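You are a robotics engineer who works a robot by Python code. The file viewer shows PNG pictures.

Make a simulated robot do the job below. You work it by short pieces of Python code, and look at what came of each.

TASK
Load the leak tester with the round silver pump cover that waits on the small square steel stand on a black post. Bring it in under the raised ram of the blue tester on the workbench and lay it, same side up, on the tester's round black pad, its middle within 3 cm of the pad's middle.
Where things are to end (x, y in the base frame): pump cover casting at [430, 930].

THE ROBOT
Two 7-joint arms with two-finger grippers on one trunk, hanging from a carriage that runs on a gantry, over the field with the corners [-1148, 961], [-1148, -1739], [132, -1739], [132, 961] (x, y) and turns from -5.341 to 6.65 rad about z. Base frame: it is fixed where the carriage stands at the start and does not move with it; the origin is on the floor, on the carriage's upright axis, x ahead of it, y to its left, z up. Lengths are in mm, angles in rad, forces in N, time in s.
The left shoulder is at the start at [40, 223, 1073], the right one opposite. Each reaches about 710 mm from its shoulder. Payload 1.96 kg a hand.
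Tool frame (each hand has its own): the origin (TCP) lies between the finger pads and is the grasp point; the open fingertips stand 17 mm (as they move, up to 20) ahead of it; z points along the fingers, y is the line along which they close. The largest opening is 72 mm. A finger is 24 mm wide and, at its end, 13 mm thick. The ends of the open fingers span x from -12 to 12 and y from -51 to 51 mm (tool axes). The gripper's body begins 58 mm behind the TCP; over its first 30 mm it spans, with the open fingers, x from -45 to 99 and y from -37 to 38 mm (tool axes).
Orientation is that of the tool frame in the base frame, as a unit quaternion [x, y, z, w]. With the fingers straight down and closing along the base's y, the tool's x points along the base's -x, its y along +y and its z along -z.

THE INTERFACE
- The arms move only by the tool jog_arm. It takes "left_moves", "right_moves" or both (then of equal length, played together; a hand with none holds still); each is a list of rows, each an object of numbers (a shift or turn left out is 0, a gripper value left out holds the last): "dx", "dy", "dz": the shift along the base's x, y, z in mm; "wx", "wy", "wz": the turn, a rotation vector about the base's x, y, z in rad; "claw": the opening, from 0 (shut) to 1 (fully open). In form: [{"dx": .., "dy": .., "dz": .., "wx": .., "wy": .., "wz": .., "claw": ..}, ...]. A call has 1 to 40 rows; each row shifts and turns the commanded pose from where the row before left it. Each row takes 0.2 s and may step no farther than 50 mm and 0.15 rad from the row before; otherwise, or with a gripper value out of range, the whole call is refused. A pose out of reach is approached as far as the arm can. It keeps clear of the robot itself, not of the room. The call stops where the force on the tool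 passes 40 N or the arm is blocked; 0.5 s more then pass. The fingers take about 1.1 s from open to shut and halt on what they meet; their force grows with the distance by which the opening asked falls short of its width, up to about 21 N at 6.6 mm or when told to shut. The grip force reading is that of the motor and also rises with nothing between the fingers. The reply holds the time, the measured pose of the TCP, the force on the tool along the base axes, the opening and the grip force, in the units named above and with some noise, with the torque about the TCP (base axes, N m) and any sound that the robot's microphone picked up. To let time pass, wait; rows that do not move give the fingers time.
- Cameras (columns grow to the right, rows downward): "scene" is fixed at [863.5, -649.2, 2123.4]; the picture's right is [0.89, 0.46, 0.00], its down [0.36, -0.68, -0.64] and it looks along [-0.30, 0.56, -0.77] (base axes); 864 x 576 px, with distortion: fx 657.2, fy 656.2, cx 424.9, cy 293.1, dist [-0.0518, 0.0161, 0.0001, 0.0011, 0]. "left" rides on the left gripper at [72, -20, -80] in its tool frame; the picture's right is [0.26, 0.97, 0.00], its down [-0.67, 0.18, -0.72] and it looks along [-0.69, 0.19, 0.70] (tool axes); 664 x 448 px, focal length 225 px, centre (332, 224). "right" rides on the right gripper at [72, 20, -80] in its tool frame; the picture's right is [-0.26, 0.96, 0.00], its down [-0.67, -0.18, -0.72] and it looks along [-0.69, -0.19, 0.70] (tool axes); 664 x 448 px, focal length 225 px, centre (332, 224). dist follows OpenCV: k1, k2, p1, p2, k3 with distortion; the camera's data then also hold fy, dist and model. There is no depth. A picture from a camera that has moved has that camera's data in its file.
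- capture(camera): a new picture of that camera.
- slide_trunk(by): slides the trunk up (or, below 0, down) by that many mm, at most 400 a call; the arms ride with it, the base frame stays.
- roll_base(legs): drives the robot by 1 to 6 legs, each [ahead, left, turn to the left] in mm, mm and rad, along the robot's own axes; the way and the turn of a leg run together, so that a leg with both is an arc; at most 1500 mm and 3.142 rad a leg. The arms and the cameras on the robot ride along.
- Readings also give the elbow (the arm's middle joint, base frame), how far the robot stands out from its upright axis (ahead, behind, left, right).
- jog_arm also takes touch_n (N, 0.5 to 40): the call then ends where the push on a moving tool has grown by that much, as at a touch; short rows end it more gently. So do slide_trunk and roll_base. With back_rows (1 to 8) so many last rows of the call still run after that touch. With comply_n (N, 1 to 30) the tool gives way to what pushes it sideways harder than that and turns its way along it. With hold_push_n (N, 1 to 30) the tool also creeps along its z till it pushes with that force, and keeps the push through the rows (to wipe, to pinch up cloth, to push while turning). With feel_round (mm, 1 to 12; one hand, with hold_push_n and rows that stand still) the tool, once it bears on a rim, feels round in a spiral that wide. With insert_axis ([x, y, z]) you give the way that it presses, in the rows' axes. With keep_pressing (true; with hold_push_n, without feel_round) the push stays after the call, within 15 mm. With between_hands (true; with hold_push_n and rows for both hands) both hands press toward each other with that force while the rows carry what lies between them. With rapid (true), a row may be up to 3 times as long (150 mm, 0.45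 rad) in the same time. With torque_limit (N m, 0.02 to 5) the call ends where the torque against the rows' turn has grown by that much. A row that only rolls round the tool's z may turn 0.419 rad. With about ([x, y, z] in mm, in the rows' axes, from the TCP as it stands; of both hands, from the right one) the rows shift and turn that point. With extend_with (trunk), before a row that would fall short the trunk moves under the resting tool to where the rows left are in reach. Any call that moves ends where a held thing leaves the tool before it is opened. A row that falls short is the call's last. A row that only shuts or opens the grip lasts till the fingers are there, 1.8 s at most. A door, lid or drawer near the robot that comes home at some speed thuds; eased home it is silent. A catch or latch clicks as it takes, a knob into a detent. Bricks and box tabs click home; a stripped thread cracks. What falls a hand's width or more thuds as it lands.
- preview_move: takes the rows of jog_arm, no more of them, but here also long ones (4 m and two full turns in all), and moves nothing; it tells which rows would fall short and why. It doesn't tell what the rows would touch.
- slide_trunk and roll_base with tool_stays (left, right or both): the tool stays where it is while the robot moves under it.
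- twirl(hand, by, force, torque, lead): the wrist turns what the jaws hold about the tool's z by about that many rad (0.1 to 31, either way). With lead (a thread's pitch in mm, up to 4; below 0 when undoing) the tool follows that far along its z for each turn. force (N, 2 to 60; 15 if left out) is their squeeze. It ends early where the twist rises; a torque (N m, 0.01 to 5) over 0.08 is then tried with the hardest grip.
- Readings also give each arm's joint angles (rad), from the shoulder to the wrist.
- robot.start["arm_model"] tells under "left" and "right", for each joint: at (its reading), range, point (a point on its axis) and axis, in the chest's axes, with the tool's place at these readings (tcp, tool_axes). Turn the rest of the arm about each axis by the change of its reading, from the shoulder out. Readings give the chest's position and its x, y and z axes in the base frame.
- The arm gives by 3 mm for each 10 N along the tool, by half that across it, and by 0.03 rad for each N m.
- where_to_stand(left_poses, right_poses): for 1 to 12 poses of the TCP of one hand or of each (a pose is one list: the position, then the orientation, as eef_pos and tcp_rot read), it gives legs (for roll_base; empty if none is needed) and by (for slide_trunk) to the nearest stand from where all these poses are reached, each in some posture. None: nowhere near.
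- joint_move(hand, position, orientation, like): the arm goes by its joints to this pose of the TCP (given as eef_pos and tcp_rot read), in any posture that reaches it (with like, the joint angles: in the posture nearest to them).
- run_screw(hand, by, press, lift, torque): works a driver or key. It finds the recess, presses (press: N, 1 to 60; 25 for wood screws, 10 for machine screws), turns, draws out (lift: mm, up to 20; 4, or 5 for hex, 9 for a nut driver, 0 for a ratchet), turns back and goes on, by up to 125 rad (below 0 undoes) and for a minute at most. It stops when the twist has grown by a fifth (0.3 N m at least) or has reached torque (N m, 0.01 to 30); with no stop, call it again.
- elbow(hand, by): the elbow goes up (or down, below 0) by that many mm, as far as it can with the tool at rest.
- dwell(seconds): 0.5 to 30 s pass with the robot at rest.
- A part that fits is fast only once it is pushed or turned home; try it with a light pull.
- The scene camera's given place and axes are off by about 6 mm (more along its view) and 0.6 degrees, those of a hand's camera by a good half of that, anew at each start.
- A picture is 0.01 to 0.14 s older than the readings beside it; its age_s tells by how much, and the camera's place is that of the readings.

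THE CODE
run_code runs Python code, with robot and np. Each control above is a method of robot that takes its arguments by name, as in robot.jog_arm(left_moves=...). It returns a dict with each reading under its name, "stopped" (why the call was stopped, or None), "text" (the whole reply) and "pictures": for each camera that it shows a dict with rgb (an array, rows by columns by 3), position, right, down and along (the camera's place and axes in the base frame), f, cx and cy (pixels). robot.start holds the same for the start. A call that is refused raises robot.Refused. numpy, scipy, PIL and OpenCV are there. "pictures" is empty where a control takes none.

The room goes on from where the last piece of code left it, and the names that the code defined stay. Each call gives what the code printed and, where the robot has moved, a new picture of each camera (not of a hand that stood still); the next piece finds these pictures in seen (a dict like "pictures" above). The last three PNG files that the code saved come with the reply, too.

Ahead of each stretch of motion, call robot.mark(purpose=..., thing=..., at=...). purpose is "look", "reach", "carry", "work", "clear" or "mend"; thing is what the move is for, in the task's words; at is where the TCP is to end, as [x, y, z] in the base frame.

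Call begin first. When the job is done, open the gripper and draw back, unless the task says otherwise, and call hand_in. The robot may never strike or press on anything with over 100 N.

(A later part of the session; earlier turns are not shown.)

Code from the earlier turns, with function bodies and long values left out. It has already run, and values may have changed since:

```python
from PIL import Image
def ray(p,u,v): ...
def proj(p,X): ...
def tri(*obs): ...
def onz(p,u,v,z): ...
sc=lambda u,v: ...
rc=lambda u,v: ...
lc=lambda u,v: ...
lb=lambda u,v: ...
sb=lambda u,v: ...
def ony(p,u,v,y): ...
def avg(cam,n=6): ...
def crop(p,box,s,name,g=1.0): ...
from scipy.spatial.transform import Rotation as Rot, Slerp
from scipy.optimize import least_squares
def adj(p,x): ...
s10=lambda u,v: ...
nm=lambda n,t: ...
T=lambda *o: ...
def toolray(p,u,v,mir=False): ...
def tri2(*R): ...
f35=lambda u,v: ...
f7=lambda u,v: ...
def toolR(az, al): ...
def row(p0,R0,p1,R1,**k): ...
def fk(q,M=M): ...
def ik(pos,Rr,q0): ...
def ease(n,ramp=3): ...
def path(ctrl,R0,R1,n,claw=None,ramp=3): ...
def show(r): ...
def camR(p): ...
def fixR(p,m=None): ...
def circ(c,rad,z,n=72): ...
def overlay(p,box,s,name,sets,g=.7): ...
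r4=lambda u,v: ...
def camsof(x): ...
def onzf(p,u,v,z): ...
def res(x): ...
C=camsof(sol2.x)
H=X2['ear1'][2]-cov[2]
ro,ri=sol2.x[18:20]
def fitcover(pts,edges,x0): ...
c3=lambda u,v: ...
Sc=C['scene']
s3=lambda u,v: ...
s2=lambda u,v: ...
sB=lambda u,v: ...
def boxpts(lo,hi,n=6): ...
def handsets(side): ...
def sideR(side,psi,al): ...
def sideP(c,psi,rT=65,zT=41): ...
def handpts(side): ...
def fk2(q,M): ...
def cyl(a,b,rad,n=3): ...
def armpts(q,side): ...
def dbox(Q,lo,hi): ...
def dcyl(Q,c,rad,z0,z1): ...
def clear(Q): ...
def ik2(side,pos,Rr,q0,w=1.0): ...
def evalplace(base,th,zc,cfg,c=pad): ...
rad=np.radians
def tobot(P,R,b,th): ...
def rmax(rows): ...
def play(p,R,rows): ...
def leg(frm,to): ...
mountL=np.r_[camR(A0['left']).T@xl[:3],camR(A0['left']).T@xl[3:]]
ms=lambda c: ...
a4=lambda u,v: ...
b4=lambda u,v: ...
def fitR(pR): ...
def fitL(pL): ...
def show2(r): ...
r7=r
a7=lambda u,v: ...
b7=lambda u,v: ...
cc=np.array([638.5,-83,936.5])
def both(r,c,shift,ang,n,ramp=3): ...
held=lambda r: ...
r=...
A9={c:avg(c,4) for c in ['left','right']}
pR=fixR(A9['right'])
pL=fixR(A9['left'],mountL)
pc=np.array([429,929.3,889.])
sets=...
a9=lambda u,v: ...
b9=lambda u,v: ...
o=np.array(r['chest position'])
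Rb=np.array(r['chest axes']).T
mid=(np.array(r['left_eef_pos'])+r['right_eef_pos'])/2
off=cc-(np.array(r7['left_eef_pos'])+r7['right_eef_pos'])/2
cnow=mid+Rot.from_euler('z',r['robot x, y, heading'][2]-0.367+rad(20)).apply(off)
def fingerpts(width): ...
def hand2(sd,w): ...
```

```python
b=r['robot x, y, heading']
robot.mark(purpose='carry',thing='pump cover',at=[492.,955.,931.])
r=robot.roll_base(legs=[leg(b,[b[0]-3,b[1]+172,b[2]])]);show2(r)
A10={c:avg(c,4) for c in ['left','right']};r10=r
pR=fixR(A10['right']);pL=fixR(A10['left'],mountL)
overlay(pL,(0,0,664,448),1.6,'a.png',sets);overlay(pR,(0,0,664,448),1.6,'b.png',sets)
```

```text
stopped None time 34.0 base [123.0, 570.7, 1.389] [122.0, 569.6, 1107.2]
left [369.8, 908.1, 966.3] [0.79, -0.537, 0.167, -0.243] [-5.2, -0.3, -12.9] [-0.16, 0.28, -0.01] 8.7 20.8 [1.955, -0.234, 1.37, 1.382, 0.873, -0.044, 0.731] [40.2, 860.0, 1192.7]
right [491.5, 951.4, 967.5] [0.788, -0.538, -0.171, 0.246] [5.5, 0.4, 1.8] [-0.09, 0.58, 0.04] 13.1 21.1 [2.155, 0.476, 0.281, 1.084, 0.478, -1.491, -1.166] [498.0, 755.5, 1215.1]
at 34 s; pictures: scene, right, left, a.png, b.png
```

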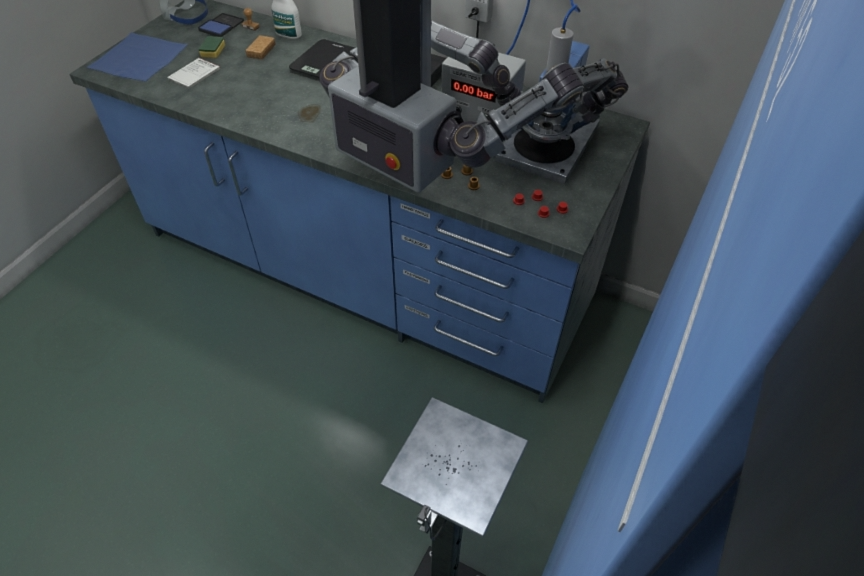

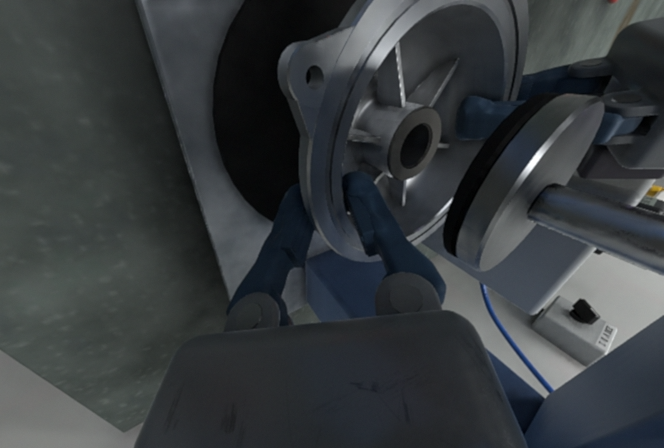

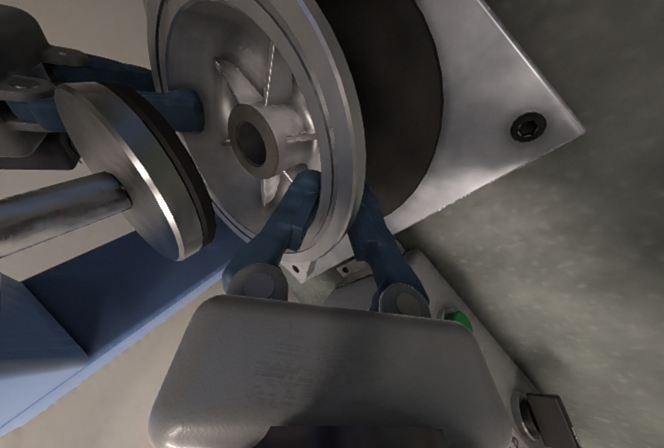

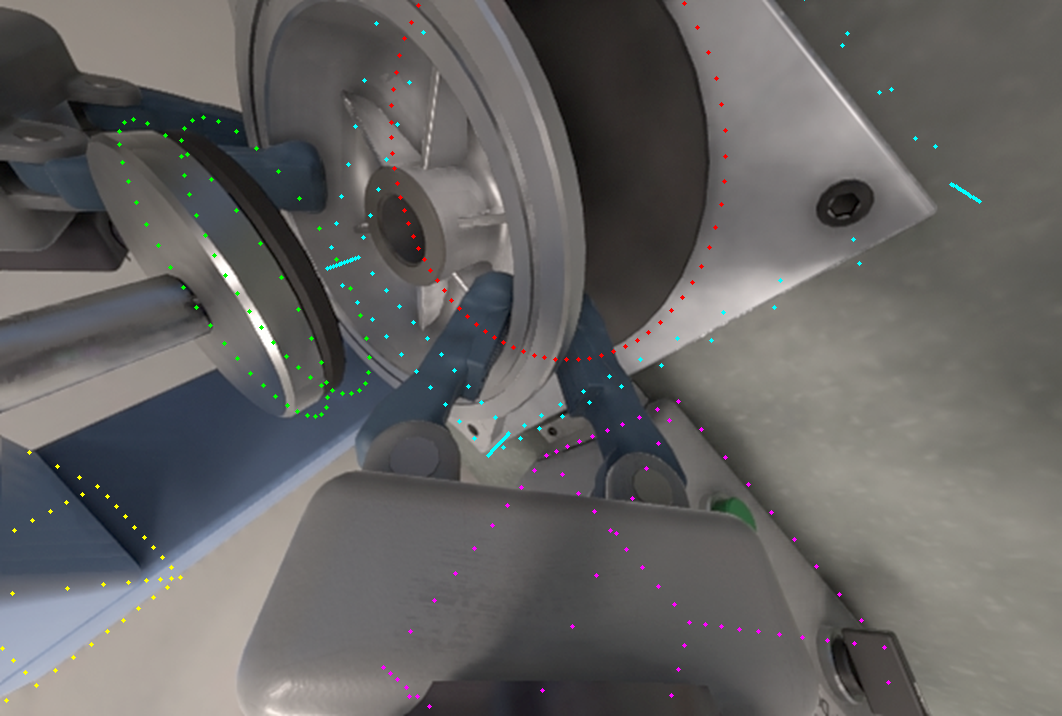

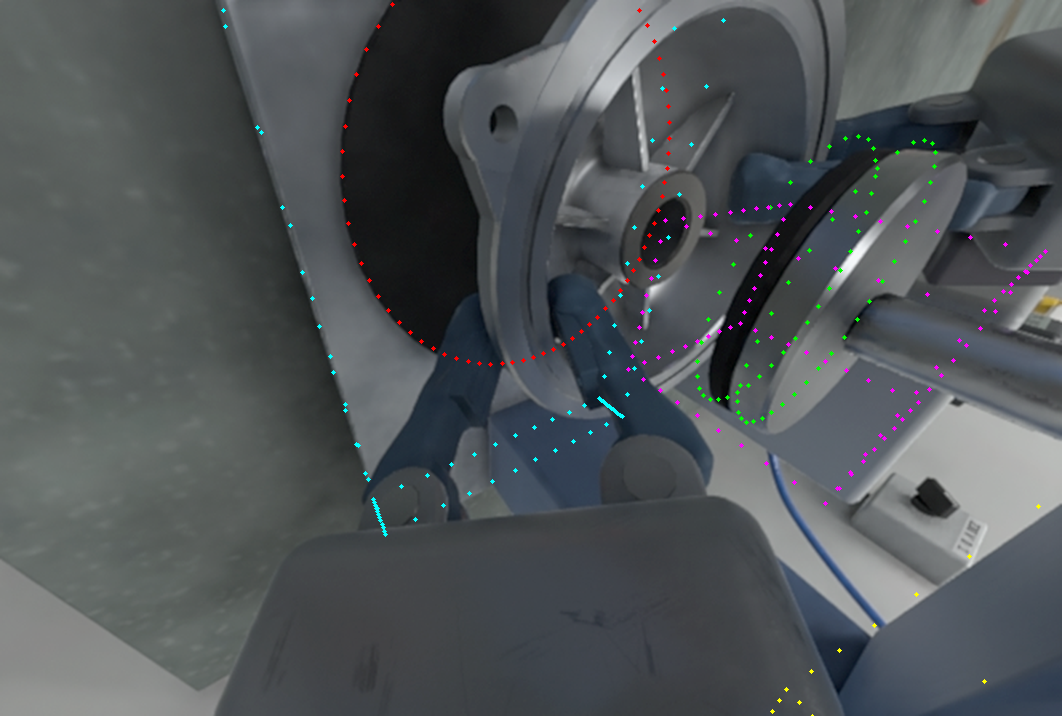

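```python
print('bolt FL',tri((fixR(A9['left'],mountL),852/2.5-.5,160+223/2.5-.5),(pL,846/1.6-.5,204/1.6-.5)))
dzs=[5,5,5,5,5,4,3,3,2,2,2,2,2]
rows=[dict(dy=0.6 if i<5 else 0.,dz=-float(d)) for i,d in enumerate(dzs)]
robot.mark(purpose='carry',thing='pump cover',at=[491.5,954.5,930.])
r=robot.jog_arm(left_moves=rows,right_moves=rows,touch_n=6);show2(r)
```

```text
bolt FL (array([341.6, 838.2, 894. ]), [0.8, 0.8])
stopped stopped in row 10 (left hand): the force on the tool changed by as much as was asked; the commanded pose now lies on the row's line, as far along as the tool got time 36.4 base [121.0, 566.7, 1.387] [122.1, 569.9, 1107.0]
left [371.0, 911.2, 934.5] [0.79, -0.537, 0.169, -0.244] [-4.5, -2.1, -12.1] [-0.1, 0.06, 0.0] 8.7 21.3 [1.887, -0.243, 1.311, 1.381, 0.813, 0.012, 0.709] [39.8, 866.8, 1173.9]
right [491.3, 954.8, 937.5] [0.788, -0.537, -0.174, 0.247] [4.9, 2.6, 0.3] [-0.12, 0.58, -0.03] 13.1 21.2 [2.068, 0.49, 0.311, 1.056, 0.442, -1.445, -1.159] [503.9, 760.3, 1192.7]
at 36 s; pictures: scene, right, left
```

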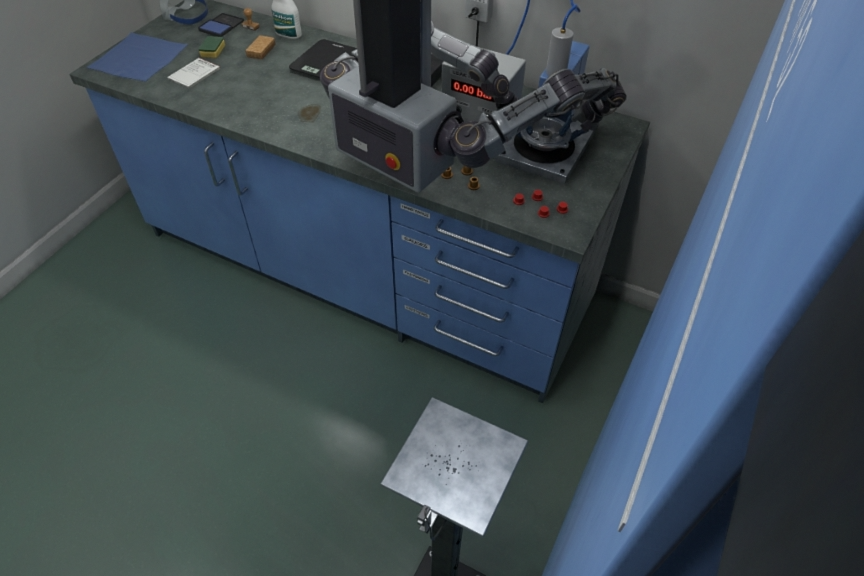

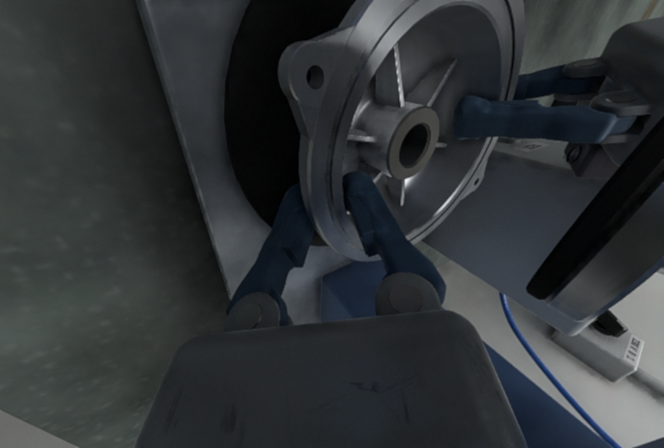

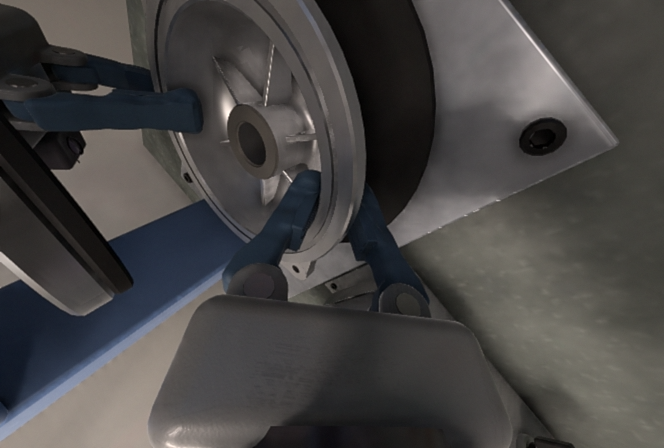

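```python
r=robot.jog_arm(left_moves=[dict(dz=-1.8),dict(dz=-1.4),dict(dz=0.),dict(dz=0.)],right_moves=[dict(dz=-1.2),dict(dz=-0.8),dict(dz=0.),dict(dz=0.)]);show2(r);print(r.get('left_mean force'),r.get('right_mean force'))
```

```text
stopped None time 37.2 base [121.0, 566.6, 1.387] [122.4, 569.9, 1107.4]
left [370.5, 910.5, 933.4] [0.789, -0.536, 0.171, -0.247] [-7.1, -2.1, -4.6] [0.0, 0.05, 0.04] 8.3 20.5 [1.881, -0.236, 1.307, 1.396, 0.806, 0.03, 0.712] [39.7, 865.0, 1175.7]
right [491.0, 954.6, 938.0] [0.79, -0.535, -0.171, 0.245] [5.0, -1.5, 9.7] [-0.06, 0.45, 0.13] 13.1 21.3 [2.073, 0.487, 0.307, 1.065, 0.443, -1.436, -1.159] [503.1, 761.3, 1197.6]
[-8.0, -2.68, -4.08] [5.33, -0.79, 9.0]
at 37 s; pictures: scene
```

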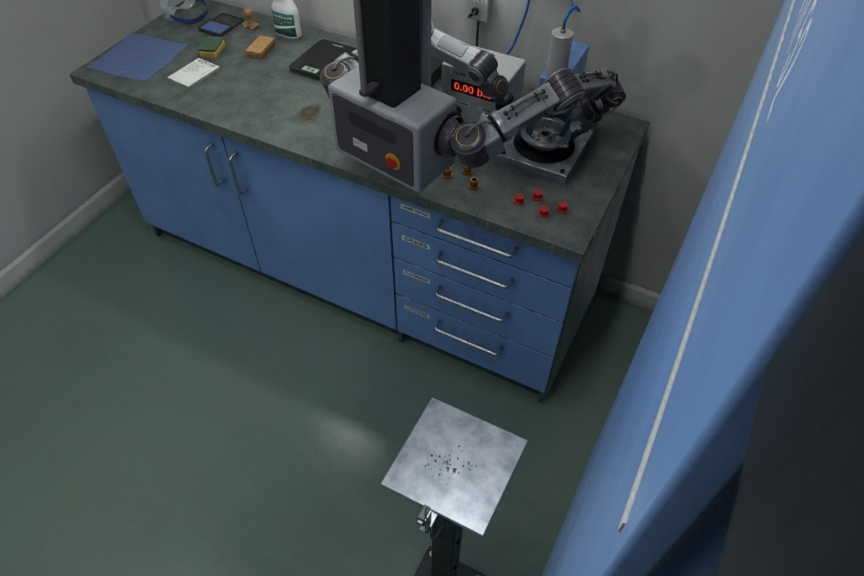

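```python
mv={};ok=True;endp={}
o=np.array(r['chest position']);Rb=Rot.from_matrix(np.array(r['chest axes']).T)
for sd in ('left','right'):
    R_=Rot.from_quat(r[sd+'_tcp_rot']);z=R_.as_matrix()[:,2];p_=np.array(r[sd+'_eef_pos']);e=p_-68*z+[0,0,6];endp[sd]=e
    mv[sd+'_moves']=[dict(claw=0.46)]+path([p_,p_-40*z,e],R_,R_,6,ramp=2.5)
    q,err=ik2(sd,Rb.inv().apply(e-o),Rb.inv()*R_,np.array(r[sd+'_joint angles']));a=Rb.apply(armpts(q,sd)[0])+o
    hd=R_.apply(hand2(sd,33))+e
    cl=[(clear(a+[0,-k,0])[1],clear(hd+[0,-k,0])[1],round(float(dcyl(hd+[0,-k,0],[430,930],91,893,943)))) for k in range(0,200,25)]
    print(sd,cl);ok&=np.min(cl)>=10
pv=robot.preview_move(**mv)['text'];print(pv,ok)
if ok and 'every row is in reach' in pv:
    robot.mark(purpose='clear',thing='pump cover',at=[float(x) for x in endp['right']+[0,-330,0]])
    r=robot.jog_arm(**mv);show2(r)
    A11={c:avg(c,3) for c in ['left','right']}
    if r['stopped'] is None and all(np.linalg.norm(r[s+'_contact_force'])<3 and np.linalg.norm(r[s+'_eef_pos']-endp[s])<7 for s in endp):
        b=r['robot x, y, heading'];r=robot.roll_base(legs=[leg(b,[b[0],b[1]-330,b[2]])]);show2(r)
    Image.fromarray(np.hstack([A11['left']['rgb'],A11['right']['rgb']])).save('a.png')
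```

```text
left [(81, 24, 28), (99, 41, 35), (119, 54, 45), (140, 72, 53), (162, 92, 63), (185, 114, 79), (206, 136, 98), (228, 159, 118)]
right [(58, 34, 34), (67, 25, 30), (68, 25, 28), (70, 34, 29), (76, 49, 33), (88, 65, 41), (103, 72, 55), (118, 84, 71)]
every row is in reach True
stopped None time 40.0 base [121.0, 566.7, 1.387] [124.1, 570.8, 1107.2]
left [335.0, 897.6, 995.2] [0.789, -0.536, 0.171, -0.247] [-1.0, 0.7, 0.1] [0.02, 0.03, -0.04] 32.6 0.0 [2.03, -0.084, 1.431, 1.62, 0.913, -0.021, 0.819] [2.9, 869.0, 1218.0]
right [527.8, 971.2, 996.0] [0.791, -0.537, -0.164, 0.242] [-0.3, -0.2, -0.3] [0.0, -0.03, 0.0] 32.6 0.0 [2.051, 0.421, 0.187, 0.747, 0.347, -1.735, -1.126] [490.1, 771.1, 1195.3]
stopped None time 42.5 base [127.5, 239.2, 1.394] [126.4, 240.0, 1106.7]
left [336.6, 567.2, 994.8] [0.79, -0.534, 0.171, -0.247] [-0.2, -0.3, 0.2] [-0.03, 0.0, -0.02] 32.6 0.0 [2.03, -0.084, 1.431, 1.62, 0.913, -0.023, 0.817] [3.9, 537.9, 1215.4]
right [527.1, 643.2, 997.3] [0.792, -0.536, -0.164, 0.243] [-0.1, 0.3, 0.3] [-0.04, -0.01, -0.03] 32.6 0.1 [2.051, 0.421, 0.188, 0.747, 0.347, -1.735, -1.126] [492.5, 444.7, 1192.9]
at 42 s; pictures: scene, right, left, a.png
```

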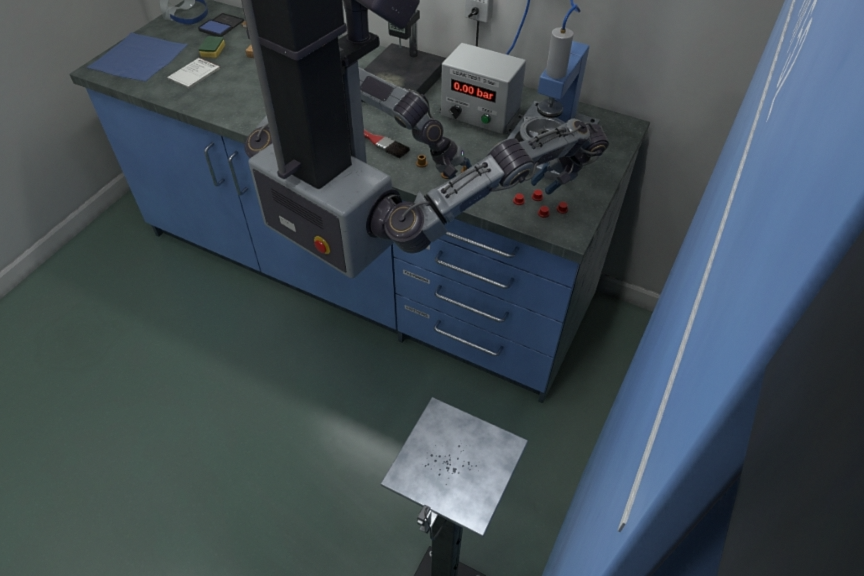

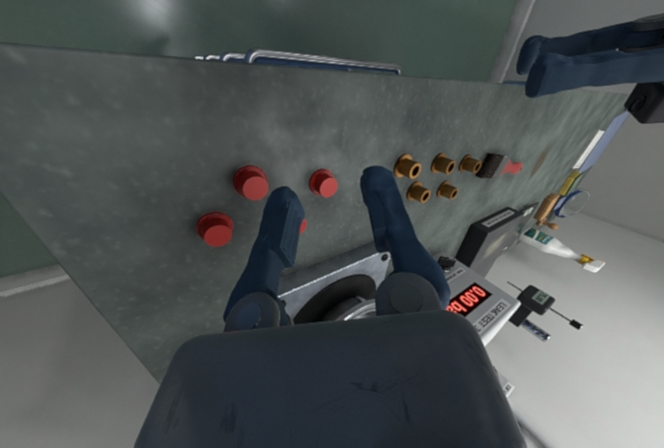

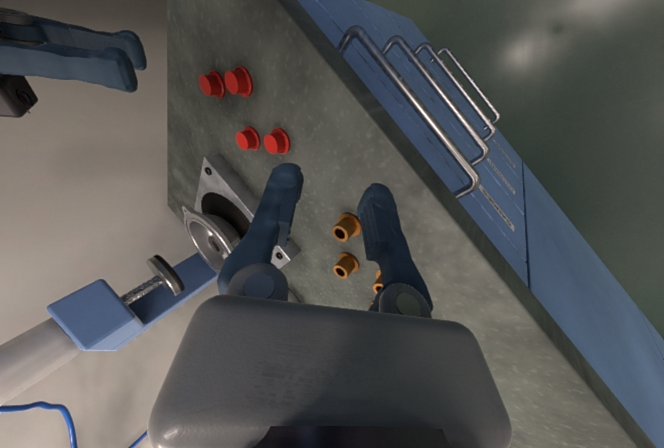

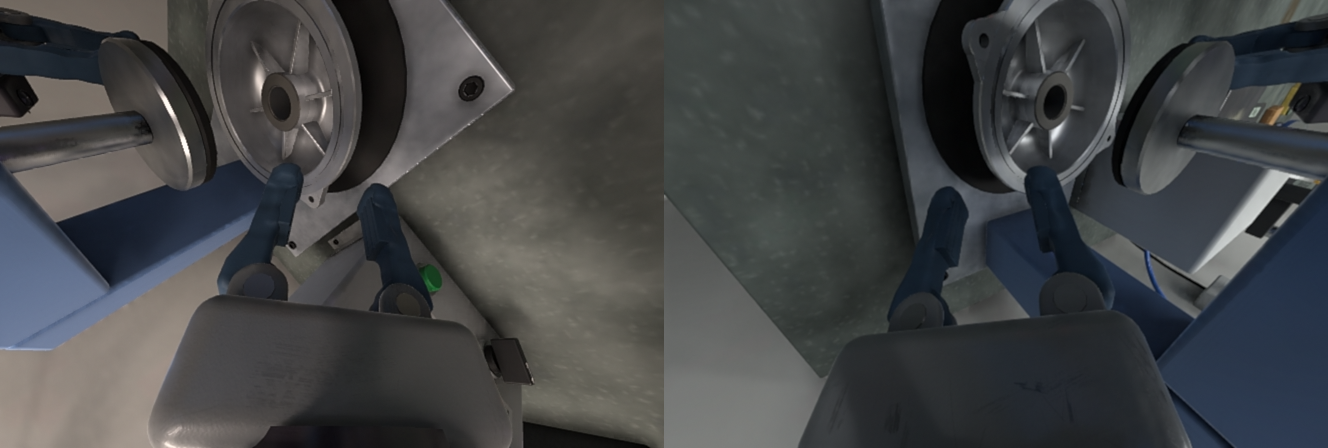

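```python
pR=fixR(A11['right']);pL=fixR(A11['left'],mountL)
hub,e=tri((pL,280,101),(pR,1053-664,100));print('hub',hub,e)
print('ear2',tri((pL,311,200),(pR,1110-664,137)))
E=np.array([onz(pL,*q,894) for q in [(407,80),(397,135),(365,178),(335,192),(392,15)]]+[onz(pR,u-664,v,894) for u,v in [(922,80),(931,135),(965,182),(1000,193),(935,12)]])[:,:2]
s=least_squares(lambda x:np.linalg.norm(E-x[:2],axis=1)-x[2],[430,930,90]);print('pad',s.x.round(1),'offset',np.linalg.norm(s.x[:2]-hub[:2]).round(1))
cF=np.r_[hub[:2],hub[2]-36]
overlay(fixR(avg('left'),mountL),(130,140,310,310),5,'a.png',[(circ(cF,ro,H),(255,0,0))])
pp=dict(Sc);pp['rgb']=avg('scene')['rgb'];overlay(pp,(430,40,620,230),4.5,'b.png',[(circ(cF,ro,H),(255,0,0))])
```

```text
hub [429.6 927.6 930.3] [0.3, 0.3]
ear2 (array([356.5, 958.4, 943.5]), [0.2, 0.2])
pad [430.8 931.1  90.1] offset 3.7
at 42 s; pictures: a.png, b.png
```

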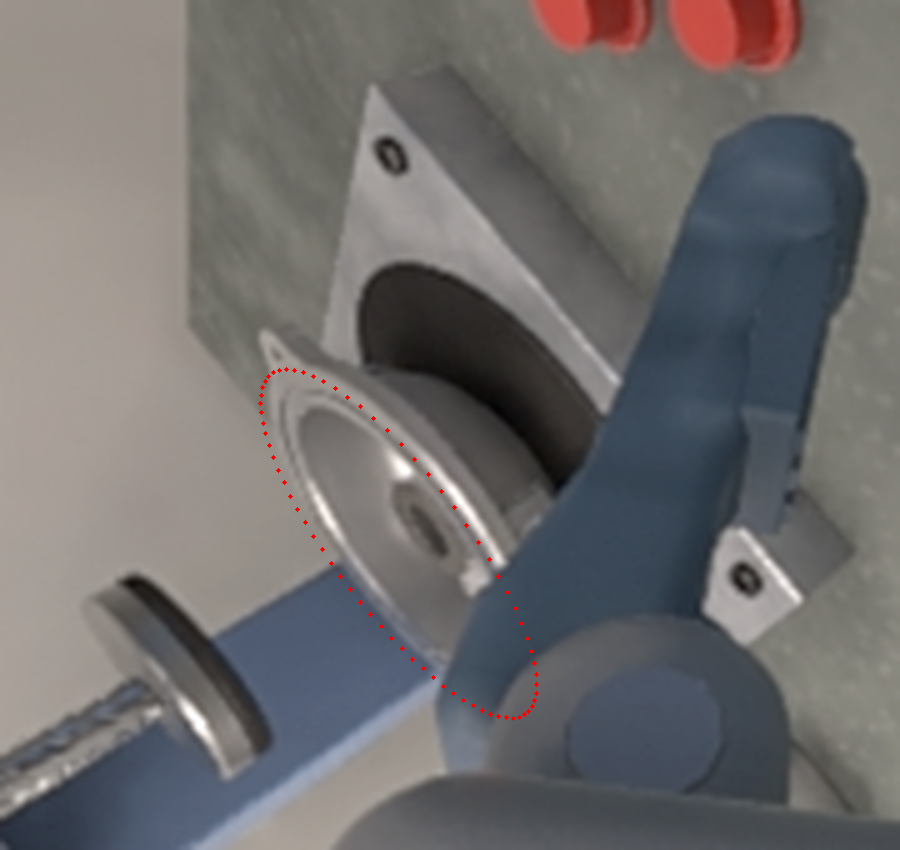

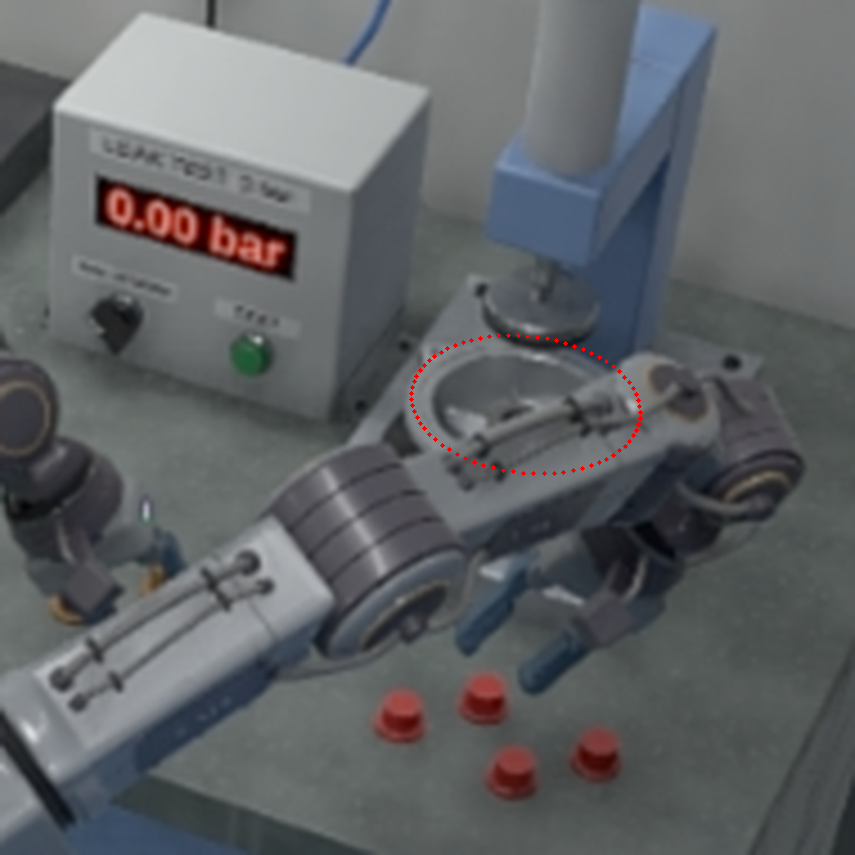

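Request:
hand_in()

```text
Handed in.
```

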